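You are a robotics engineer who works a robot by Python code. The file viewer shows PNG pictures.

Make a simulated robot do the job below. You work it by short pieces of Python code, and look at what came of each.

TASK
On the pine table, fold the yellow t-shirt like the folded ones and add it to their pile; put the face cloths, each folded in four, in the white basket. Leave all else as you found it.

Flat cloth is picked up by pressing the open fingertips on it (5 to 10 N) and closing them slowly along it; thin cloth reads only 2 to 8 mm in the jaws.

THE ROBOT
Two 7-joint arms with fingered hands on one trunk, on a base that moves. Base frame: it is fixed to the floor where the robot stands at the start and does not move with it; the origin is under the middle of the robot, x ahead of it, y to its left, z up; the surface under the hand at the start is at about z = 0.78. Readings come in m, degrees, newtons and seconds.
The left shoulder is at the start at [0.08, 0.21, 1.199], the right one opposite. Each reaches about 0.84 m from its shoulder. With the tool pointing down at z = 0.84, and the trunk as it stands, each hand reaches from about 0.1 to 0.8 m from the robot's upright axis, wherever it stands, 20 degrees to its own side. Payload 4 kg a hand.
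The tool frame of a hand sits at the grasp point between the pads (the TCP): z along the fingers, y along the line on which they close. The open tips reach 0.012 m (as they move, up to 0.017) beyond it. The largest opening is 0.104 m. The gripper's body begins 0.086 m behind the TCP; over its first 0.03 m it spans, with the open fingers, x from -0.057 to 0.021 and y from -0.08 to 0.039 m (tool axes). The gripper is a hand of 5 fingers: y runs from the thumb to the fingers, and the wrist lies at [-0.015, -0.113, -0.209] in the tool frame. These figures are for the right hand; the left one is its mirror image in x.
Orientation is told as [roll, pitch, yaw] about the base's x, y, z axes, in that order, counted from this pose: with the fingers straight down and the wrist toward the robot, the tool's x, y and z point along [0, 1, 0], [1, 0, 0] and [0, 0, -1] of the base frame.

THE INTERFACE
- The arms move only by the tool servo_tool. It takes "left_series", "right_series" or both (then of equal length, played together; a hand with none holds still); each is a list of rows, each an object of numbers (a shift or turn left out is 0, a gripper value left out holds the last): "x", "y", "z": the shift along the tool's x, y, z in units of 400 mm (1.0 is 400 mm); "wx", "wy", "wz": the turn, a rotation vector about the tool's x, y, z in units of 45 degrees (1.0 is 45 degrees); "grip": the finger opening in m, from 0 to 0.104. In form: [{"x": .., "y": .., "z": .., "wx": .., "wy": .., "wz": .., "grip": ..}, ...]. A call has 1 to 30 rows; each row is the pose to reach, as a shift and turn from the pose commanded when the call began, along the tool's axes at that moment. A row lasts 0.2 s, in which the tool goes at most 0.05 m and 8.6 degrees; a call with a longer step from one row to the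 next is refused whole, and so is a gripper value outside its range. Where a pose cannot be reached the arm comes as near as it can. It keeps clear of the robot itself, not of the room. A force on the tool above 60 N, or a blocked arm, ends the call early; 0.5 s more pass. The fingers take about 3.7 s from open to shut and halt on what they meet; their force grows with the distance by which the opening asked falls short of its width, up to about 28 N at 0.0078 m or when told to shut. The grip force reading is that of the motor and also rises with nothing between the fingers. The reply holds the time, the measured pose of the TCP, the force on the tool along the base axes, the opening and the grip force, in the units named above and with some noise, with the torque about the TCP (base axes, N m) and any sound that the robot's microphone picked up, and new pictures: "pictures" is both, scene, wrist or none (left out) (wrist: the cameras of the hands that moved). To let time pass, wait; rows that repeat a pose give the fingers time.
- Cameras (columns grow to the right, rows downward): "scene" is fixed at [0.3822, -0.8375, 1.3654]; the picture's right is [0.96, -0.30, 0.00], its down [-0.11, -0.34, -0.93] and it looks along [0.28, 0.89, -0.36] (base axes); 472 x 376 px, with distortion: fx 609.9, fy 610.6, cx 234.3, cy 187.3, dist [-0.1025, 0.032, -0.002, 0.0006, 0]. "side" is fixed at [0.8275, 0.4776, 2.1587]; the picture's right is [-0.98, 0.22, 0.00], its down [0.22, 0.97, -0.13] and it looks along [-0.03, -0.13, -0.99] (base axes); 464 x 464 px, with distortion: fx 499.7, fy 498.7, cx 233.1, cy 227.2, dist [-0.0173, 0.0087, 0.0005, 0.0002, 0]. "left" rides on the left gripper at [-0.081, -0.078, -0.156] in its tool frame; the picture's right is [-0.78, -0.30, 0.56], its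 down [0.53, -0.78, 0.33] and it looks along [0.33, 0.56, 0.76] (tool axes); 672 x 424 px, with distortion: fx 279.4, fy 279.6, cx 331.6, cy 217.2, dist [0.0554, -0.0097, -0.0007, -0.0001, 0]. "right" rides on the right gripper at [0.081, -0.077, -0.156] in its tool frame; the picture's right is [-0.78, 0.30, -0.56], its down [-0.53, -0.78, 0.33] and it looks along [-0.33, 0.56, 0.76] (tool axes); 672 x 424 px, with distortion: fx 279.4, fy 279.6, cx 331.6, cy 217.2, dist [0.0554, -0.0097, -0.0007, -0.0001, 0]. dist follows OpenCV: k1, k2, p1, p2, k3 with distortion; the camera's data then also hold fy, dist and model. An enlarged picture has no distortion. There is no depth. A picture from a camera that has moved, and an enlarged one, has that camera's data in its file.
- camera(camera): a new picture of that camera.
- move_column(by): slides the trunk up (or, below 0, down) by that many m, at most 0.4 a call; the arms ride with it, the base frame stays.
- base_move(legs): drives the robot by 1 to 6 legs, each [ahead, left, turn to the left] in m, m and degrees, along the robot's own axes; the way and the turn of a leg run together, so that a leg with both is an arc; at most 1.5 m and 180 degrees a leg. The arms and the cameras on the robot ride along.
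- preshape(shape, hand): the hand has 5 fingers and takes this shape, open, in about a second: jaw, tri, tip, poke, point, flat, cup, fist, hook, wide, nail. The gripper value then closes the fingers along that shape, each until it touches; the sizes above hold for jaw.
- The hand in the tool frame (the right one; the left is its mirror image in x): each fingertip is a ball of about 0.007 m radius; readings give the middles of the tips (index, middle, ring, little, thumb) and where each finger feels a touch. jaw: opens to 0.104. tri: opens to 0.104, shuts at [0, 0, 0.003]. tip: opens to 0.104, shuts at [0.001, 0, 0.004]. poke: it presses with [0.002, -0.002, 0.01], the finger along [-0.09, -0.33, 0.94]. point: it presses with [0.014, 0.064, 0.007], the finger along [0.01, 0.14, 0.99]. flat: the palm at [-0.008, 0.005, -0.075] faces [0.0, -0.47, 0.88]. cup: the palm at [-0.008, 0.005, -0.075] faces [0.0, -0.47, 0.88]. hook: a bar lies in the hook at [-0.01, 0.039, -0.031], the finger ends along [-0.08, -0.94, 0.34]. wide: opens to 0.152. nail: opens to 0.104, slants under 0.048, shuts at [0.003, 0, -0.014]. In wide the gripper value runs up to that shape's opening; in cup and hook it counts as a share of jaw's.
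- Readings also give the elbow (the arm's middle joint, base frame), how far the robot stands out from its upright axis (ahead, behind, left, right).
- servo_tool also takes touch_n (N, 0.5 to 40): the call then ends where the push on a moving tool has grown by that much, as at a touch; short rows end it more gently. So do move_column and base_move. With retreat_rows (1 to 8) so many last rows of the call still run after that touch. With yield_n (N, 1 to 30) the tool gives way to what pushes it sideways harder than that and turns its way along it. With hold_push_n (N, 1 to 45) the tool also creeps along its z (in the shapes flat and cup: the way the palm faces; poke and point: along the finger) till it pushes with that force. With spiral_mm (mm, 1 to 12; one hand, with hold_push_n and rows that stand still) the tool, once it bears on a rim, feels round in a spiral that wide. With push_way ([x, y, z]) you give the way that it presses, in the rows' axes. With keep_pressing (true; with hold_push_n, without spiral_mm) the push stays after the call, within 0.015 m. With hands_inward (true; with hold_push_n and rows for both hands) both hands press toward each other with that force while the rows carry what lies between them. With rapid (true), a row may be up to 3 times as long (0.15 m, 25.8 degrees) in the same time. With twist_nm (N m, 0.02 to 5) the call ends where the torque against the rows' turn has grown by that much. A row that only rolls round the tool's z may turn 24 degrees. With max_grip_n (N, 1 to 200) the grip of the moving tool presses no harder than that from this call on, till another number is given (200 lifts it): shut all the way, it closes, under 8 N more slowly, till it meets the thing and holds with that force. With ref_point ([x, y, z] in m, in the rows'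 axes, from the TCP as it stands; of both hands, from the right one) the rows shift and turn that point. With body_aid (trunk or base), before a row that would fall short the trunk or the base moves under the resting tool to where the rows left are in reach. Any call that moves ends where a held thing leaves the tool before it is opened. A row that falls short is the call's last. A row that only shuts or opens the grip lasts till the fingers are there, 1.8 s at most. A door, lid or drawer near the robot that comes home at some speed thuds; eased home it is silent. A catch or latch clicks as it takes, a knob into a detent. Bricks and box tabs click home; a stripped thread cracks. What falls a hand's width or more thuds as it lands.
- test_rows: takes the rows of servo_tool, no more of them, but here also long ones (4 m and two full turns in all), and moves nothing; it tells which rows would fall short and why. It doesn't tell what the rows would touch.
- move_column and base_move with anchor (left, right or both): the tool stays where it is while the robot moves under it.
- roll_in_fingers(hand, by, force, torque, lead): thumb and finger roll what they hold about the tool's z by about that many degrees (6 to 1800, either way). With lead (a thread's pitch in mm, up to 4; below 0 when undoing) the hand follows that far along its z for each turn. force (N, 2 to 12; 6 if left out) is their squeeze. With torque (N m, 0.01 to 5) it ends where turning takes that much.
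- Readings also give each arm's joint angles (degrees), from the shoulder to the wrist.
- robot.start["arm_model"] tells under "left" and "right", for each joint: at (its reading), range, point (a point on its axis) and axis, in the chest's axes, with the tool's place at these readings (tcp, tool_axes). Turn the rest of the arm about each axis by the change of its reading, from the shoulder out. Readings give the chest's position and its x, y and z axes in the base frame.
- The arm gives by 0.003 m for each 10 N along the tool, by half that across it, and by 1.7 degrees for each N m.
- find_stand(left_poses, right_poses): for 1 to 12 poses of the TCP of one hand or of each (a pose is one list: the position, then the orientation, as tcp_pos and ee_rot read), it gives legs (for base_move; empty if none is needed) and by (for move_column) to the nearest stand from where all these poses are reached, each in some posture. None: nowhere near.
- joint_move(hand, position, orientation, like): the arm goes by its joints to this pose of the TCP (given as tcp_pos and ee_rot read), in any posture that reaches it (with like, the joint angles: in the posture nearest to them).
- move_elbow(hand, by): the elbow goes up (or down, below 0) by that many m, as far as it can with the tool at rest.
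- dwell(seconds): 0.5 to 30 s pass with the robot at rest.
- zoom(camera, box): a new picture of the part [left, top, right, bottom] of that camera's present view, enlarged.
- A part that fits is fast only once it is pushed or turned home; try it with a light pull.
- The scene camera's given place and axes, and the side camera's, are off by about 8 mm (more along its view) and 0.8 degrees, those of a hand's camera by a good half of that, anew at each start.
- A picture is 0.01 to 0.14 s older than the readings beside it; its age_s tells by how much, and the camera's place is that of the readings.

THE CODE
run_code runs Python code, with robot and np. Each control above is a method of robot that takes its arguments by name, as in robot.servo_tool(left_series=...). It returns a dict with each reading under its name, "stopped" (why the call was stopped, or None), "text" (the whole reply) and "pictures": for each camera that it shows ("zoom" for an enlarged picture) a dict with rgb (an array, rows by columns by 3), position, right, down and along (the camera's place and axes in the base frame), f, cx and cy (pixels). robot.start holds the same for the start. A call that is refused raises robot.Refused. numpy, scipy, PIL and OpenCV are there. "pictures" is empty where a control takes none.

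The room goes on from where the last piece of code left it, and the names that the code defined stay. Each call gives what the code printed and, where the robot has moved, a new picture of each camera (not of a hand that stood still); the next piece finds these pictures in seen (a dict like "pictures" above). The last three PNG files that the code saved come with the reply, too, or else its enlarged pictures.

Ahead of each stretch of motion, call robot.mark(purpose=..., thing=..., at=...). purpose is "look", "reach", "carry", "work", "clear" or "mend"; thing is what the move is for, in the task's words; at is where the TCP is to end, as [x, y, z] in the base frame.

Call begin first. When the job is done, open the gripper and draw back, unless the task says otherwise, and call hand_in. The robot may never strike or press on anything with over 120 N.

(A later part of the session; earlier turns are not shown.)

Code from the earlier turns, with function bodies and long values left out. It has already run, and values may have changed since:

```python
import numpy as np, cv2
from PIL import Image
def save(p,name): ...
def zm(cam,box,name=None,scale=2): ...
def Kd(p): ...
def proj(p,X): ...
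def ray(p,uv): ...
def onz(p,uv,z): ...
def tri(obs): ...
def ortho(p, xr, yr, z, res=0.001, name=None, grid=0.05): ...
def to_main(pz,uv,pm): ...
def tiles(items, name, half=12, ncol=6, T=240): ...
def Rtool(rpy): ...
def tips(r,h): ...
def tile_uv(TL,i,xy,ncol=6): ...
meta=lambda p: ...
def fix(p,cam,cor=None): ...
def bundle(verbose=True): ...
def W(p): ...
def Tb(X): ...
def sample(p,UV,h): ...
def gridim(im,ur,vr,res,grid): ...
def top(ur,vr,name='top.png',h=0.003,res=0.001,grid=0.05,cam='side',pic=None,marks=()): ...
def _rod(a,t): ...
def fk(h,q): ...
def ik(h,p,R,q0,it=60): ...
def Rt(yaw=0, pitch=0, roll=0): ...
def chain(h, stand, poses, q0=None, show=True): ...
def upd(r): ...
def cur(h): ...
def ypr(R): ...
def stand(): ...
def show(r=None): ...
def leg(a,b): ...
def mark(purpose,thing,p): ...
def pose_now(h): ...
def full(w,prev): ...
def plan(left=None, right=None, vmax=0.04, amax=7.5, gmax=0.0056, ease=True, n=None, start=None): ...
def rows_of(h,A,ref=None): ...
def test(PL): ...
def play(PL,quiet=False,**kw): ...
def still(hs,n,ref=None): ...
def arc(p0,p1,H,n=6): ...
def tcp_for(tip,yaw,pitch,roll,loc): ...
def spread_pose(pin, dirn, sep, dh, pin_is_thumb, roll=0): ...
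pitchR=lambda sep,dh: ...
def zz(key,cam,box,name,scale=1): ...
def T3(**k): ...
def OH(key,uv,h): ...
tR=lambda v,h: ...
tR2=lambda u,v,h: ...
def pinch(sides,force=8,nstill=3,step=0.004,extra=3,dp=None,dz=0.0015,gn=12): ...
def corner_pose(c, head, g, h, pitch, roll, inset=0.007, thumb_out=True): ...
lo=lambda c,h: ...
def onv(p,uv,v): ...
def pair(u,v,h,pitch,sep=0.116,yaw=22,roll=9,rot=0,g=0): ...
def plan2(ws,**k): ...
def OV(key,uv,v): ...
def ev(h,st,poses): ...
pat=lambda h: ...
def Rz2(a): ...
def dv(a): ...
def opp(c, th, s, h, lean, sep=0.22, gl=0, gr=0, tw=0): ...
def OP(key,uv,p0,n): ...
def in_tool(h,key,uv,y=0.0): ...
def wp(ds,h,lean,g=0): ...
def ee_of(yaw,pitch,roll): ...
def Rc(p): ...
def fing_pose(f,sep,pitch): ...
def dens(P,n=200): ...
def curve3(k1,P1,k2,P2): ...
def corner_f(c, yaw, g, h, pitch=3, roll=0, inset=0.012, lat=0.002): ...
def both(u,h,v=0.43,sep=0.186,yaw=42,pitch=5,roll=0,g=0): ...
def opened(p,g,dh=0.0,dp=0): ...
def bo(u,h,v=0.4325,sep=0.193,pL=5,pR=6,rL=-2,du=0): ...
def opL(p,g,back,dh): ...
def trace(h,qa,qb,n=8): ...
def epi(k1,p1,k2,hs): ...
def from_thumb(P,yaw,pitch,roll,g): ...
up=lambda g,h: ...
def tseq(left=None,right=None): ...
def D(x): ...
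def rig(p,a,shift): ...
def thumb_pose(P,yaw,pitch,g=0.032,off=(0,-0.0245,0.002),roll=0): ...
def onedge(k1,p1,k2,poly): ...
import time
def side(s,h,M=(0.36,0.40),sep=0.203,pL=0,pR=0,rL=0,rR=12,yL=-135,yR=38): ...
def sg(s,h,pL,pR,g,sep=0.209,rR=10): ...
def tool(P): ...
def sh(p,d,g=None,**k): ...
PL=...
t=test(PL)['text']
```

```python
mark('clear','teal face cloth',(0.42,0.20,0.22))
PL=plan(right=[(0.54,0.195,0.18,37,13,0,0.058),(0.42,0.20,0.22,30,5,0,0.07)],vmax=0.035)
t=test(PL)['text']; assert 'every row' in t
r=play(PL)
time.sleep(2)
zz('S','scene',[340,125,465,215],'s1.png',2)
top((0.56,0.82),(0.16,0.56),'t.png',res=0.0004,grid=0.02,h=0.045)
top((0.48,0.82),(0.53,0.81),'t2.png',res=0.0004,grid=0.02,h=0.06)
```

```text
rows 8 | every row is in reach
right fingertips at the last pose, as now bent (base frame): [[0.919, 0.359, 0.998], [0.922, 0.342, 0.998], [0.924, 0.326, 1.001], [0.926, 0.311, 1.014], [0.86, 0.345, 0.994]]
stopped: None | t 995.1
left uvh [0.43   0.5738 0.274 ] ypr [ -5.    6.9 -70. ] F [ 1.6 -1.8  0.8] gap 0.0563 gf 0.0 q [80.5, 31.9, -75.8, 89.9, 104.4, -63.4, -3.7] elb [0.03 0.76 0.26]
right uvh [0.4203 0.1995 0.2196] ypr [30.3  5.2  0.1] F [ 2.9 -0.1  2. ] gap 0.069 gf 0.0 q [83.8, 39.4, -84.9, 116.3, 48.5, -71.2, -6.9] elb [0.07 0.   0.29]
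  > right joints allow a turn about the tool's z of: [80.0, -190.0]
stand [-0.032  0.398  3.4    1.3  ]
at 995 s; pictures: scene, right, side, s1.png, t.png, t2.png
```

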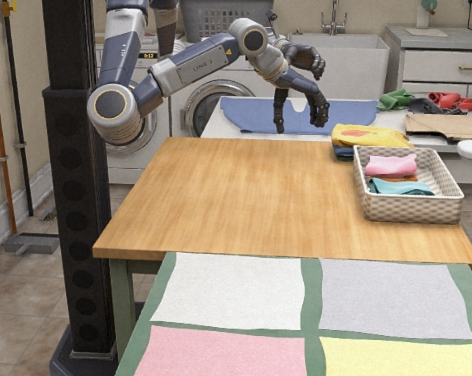

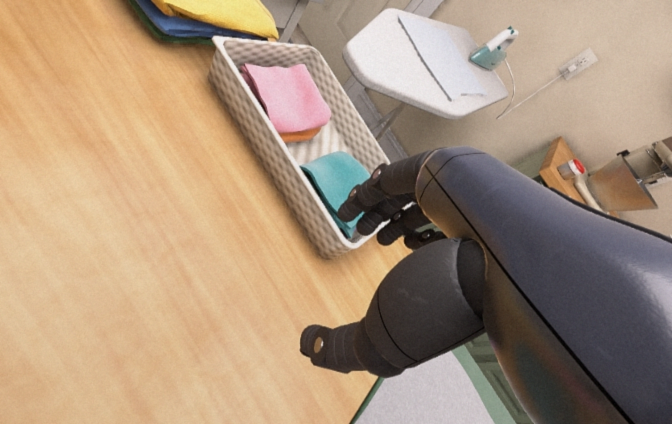

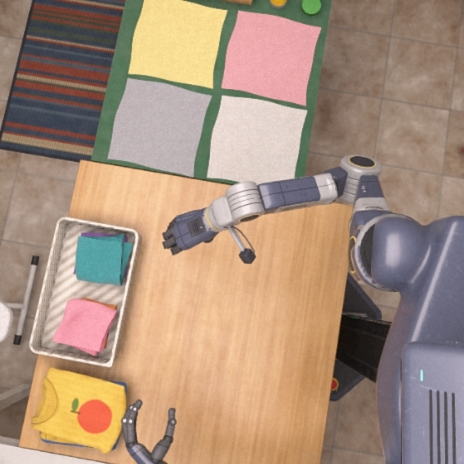

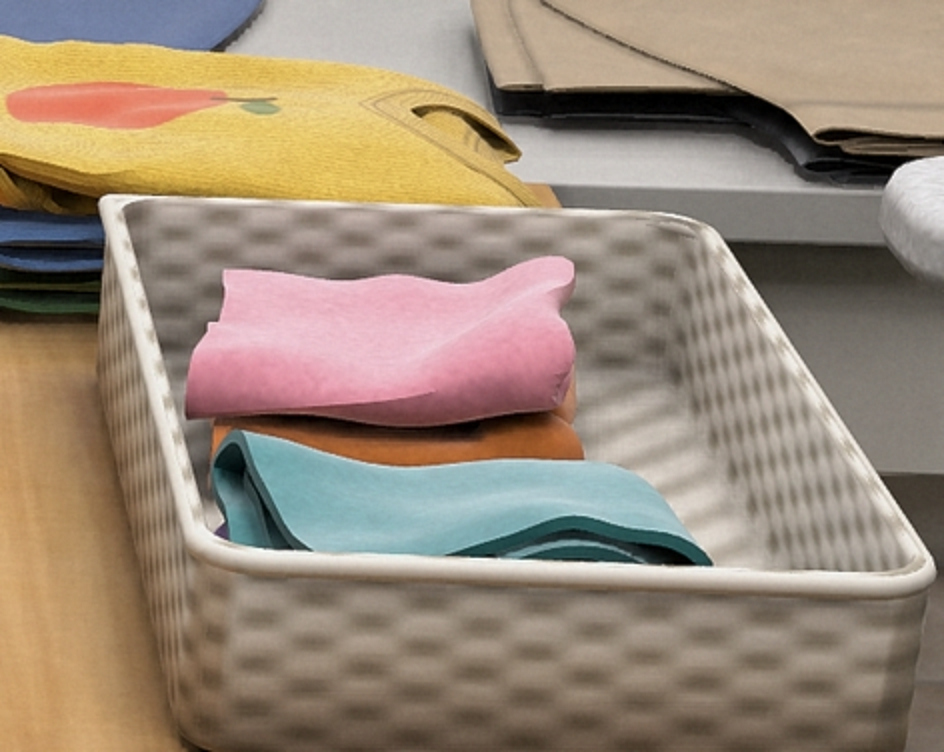

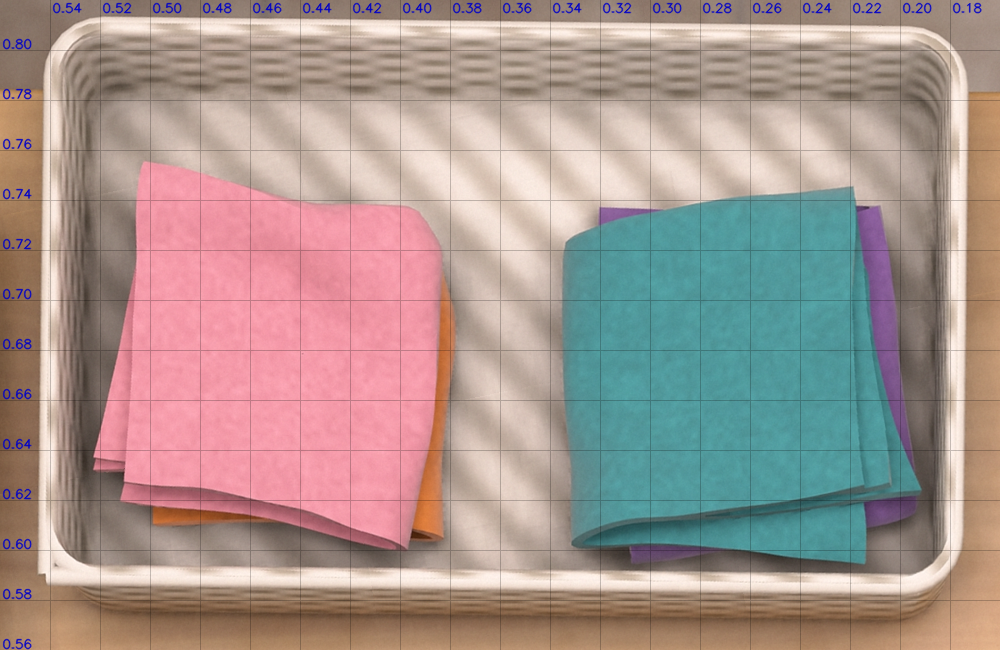

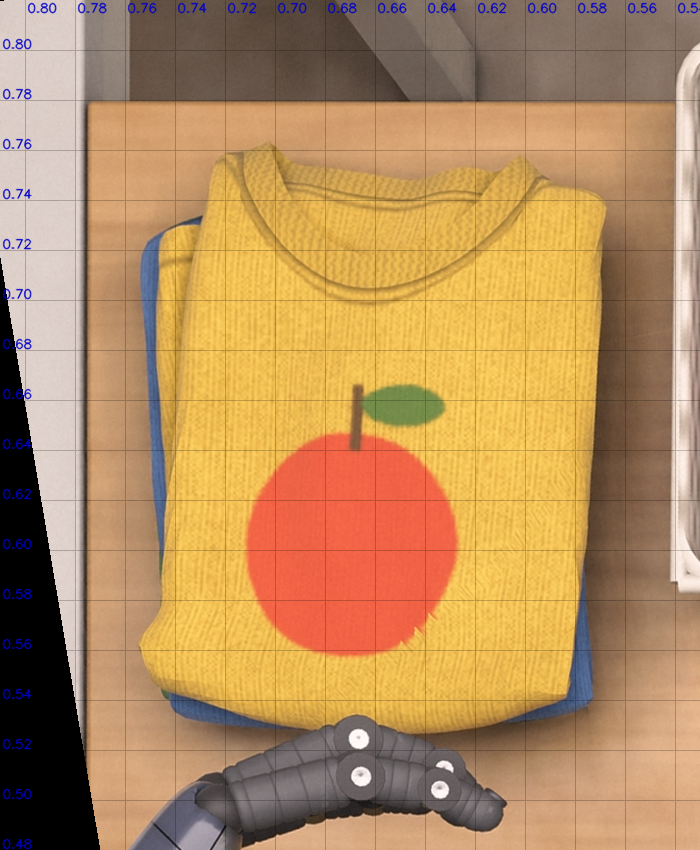

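```python
ims=[]
for cam in ('scene','side'):
    a=np.asarray(robot.start['pictures'][cam]['rgb']).astype(np.uint8); b=np.asarray(robot.camera(camera=cam)['pictures'][cam]['rgb']).astype(np.uint8)
    im=Image.fromarray(np.hstack([a,b])); im=im.resize((int(im.width*1.6),int(im.height*1.6)),Image.BICUBIC); im.save('cmp_%s.png'%cam)
zz('S','scene',[320,110,420,175],'s1.png',2)
```

```text
at 995 s; pictures: cmp_scene.png, cmp_side.png, s1.png
```

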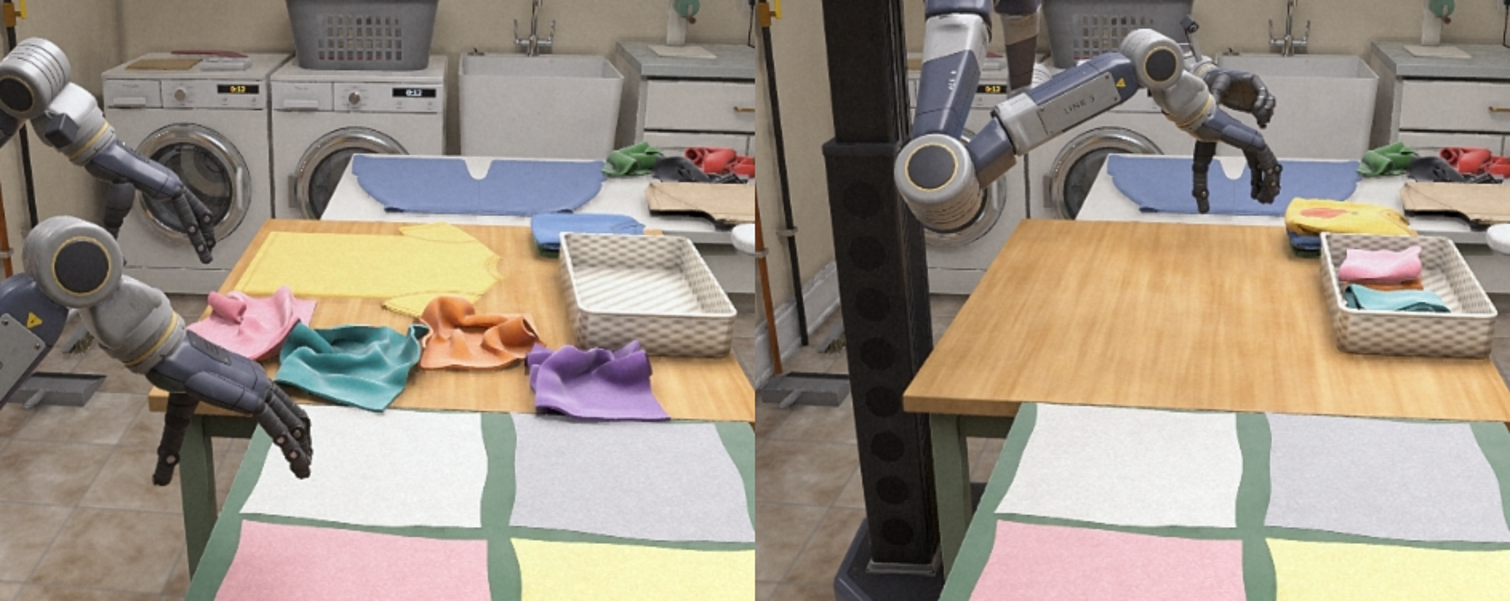

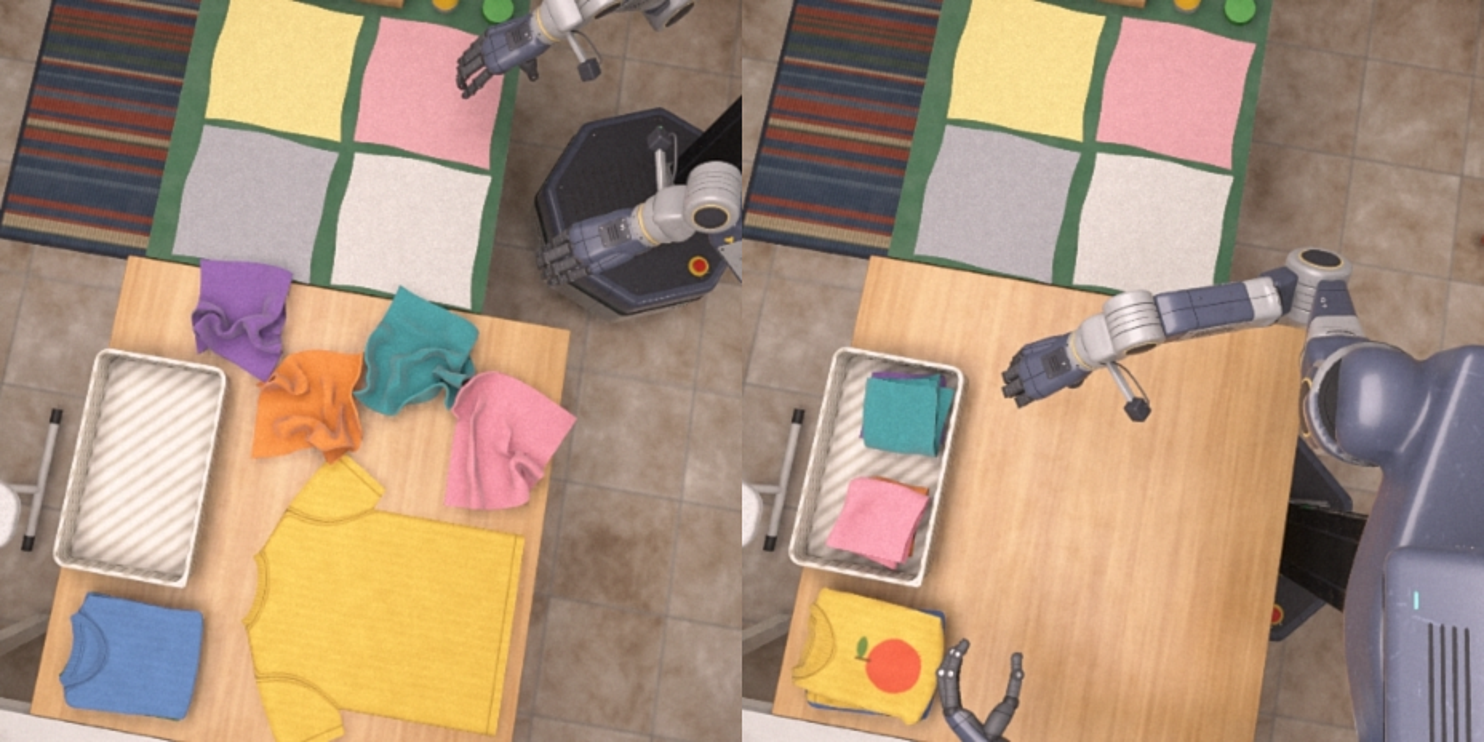

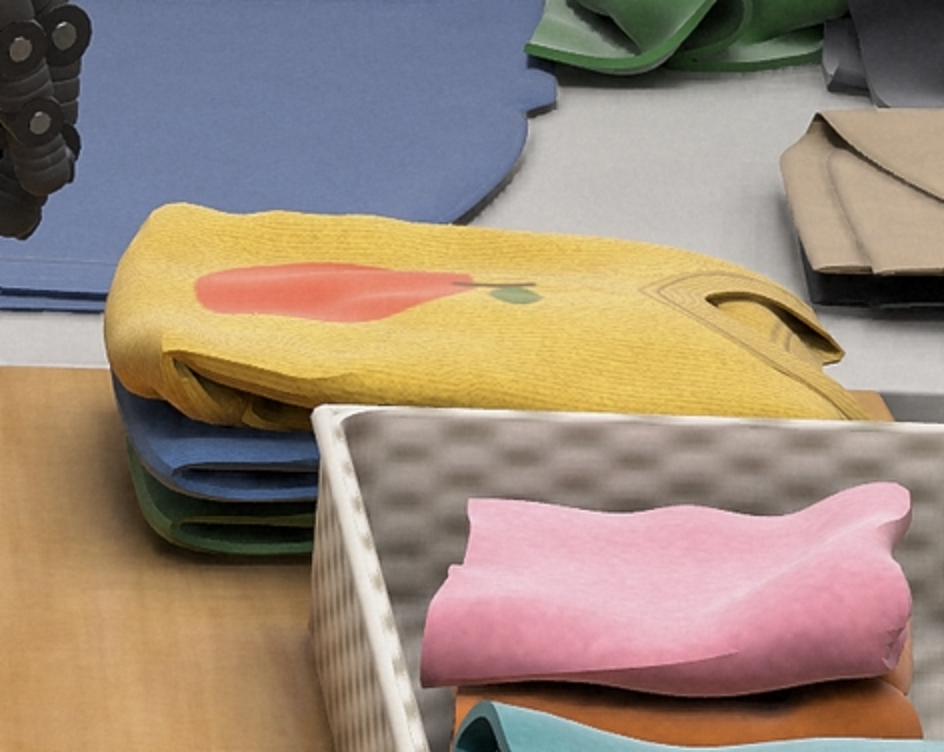

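Request:
hand_in()

```text
Handed in.
```

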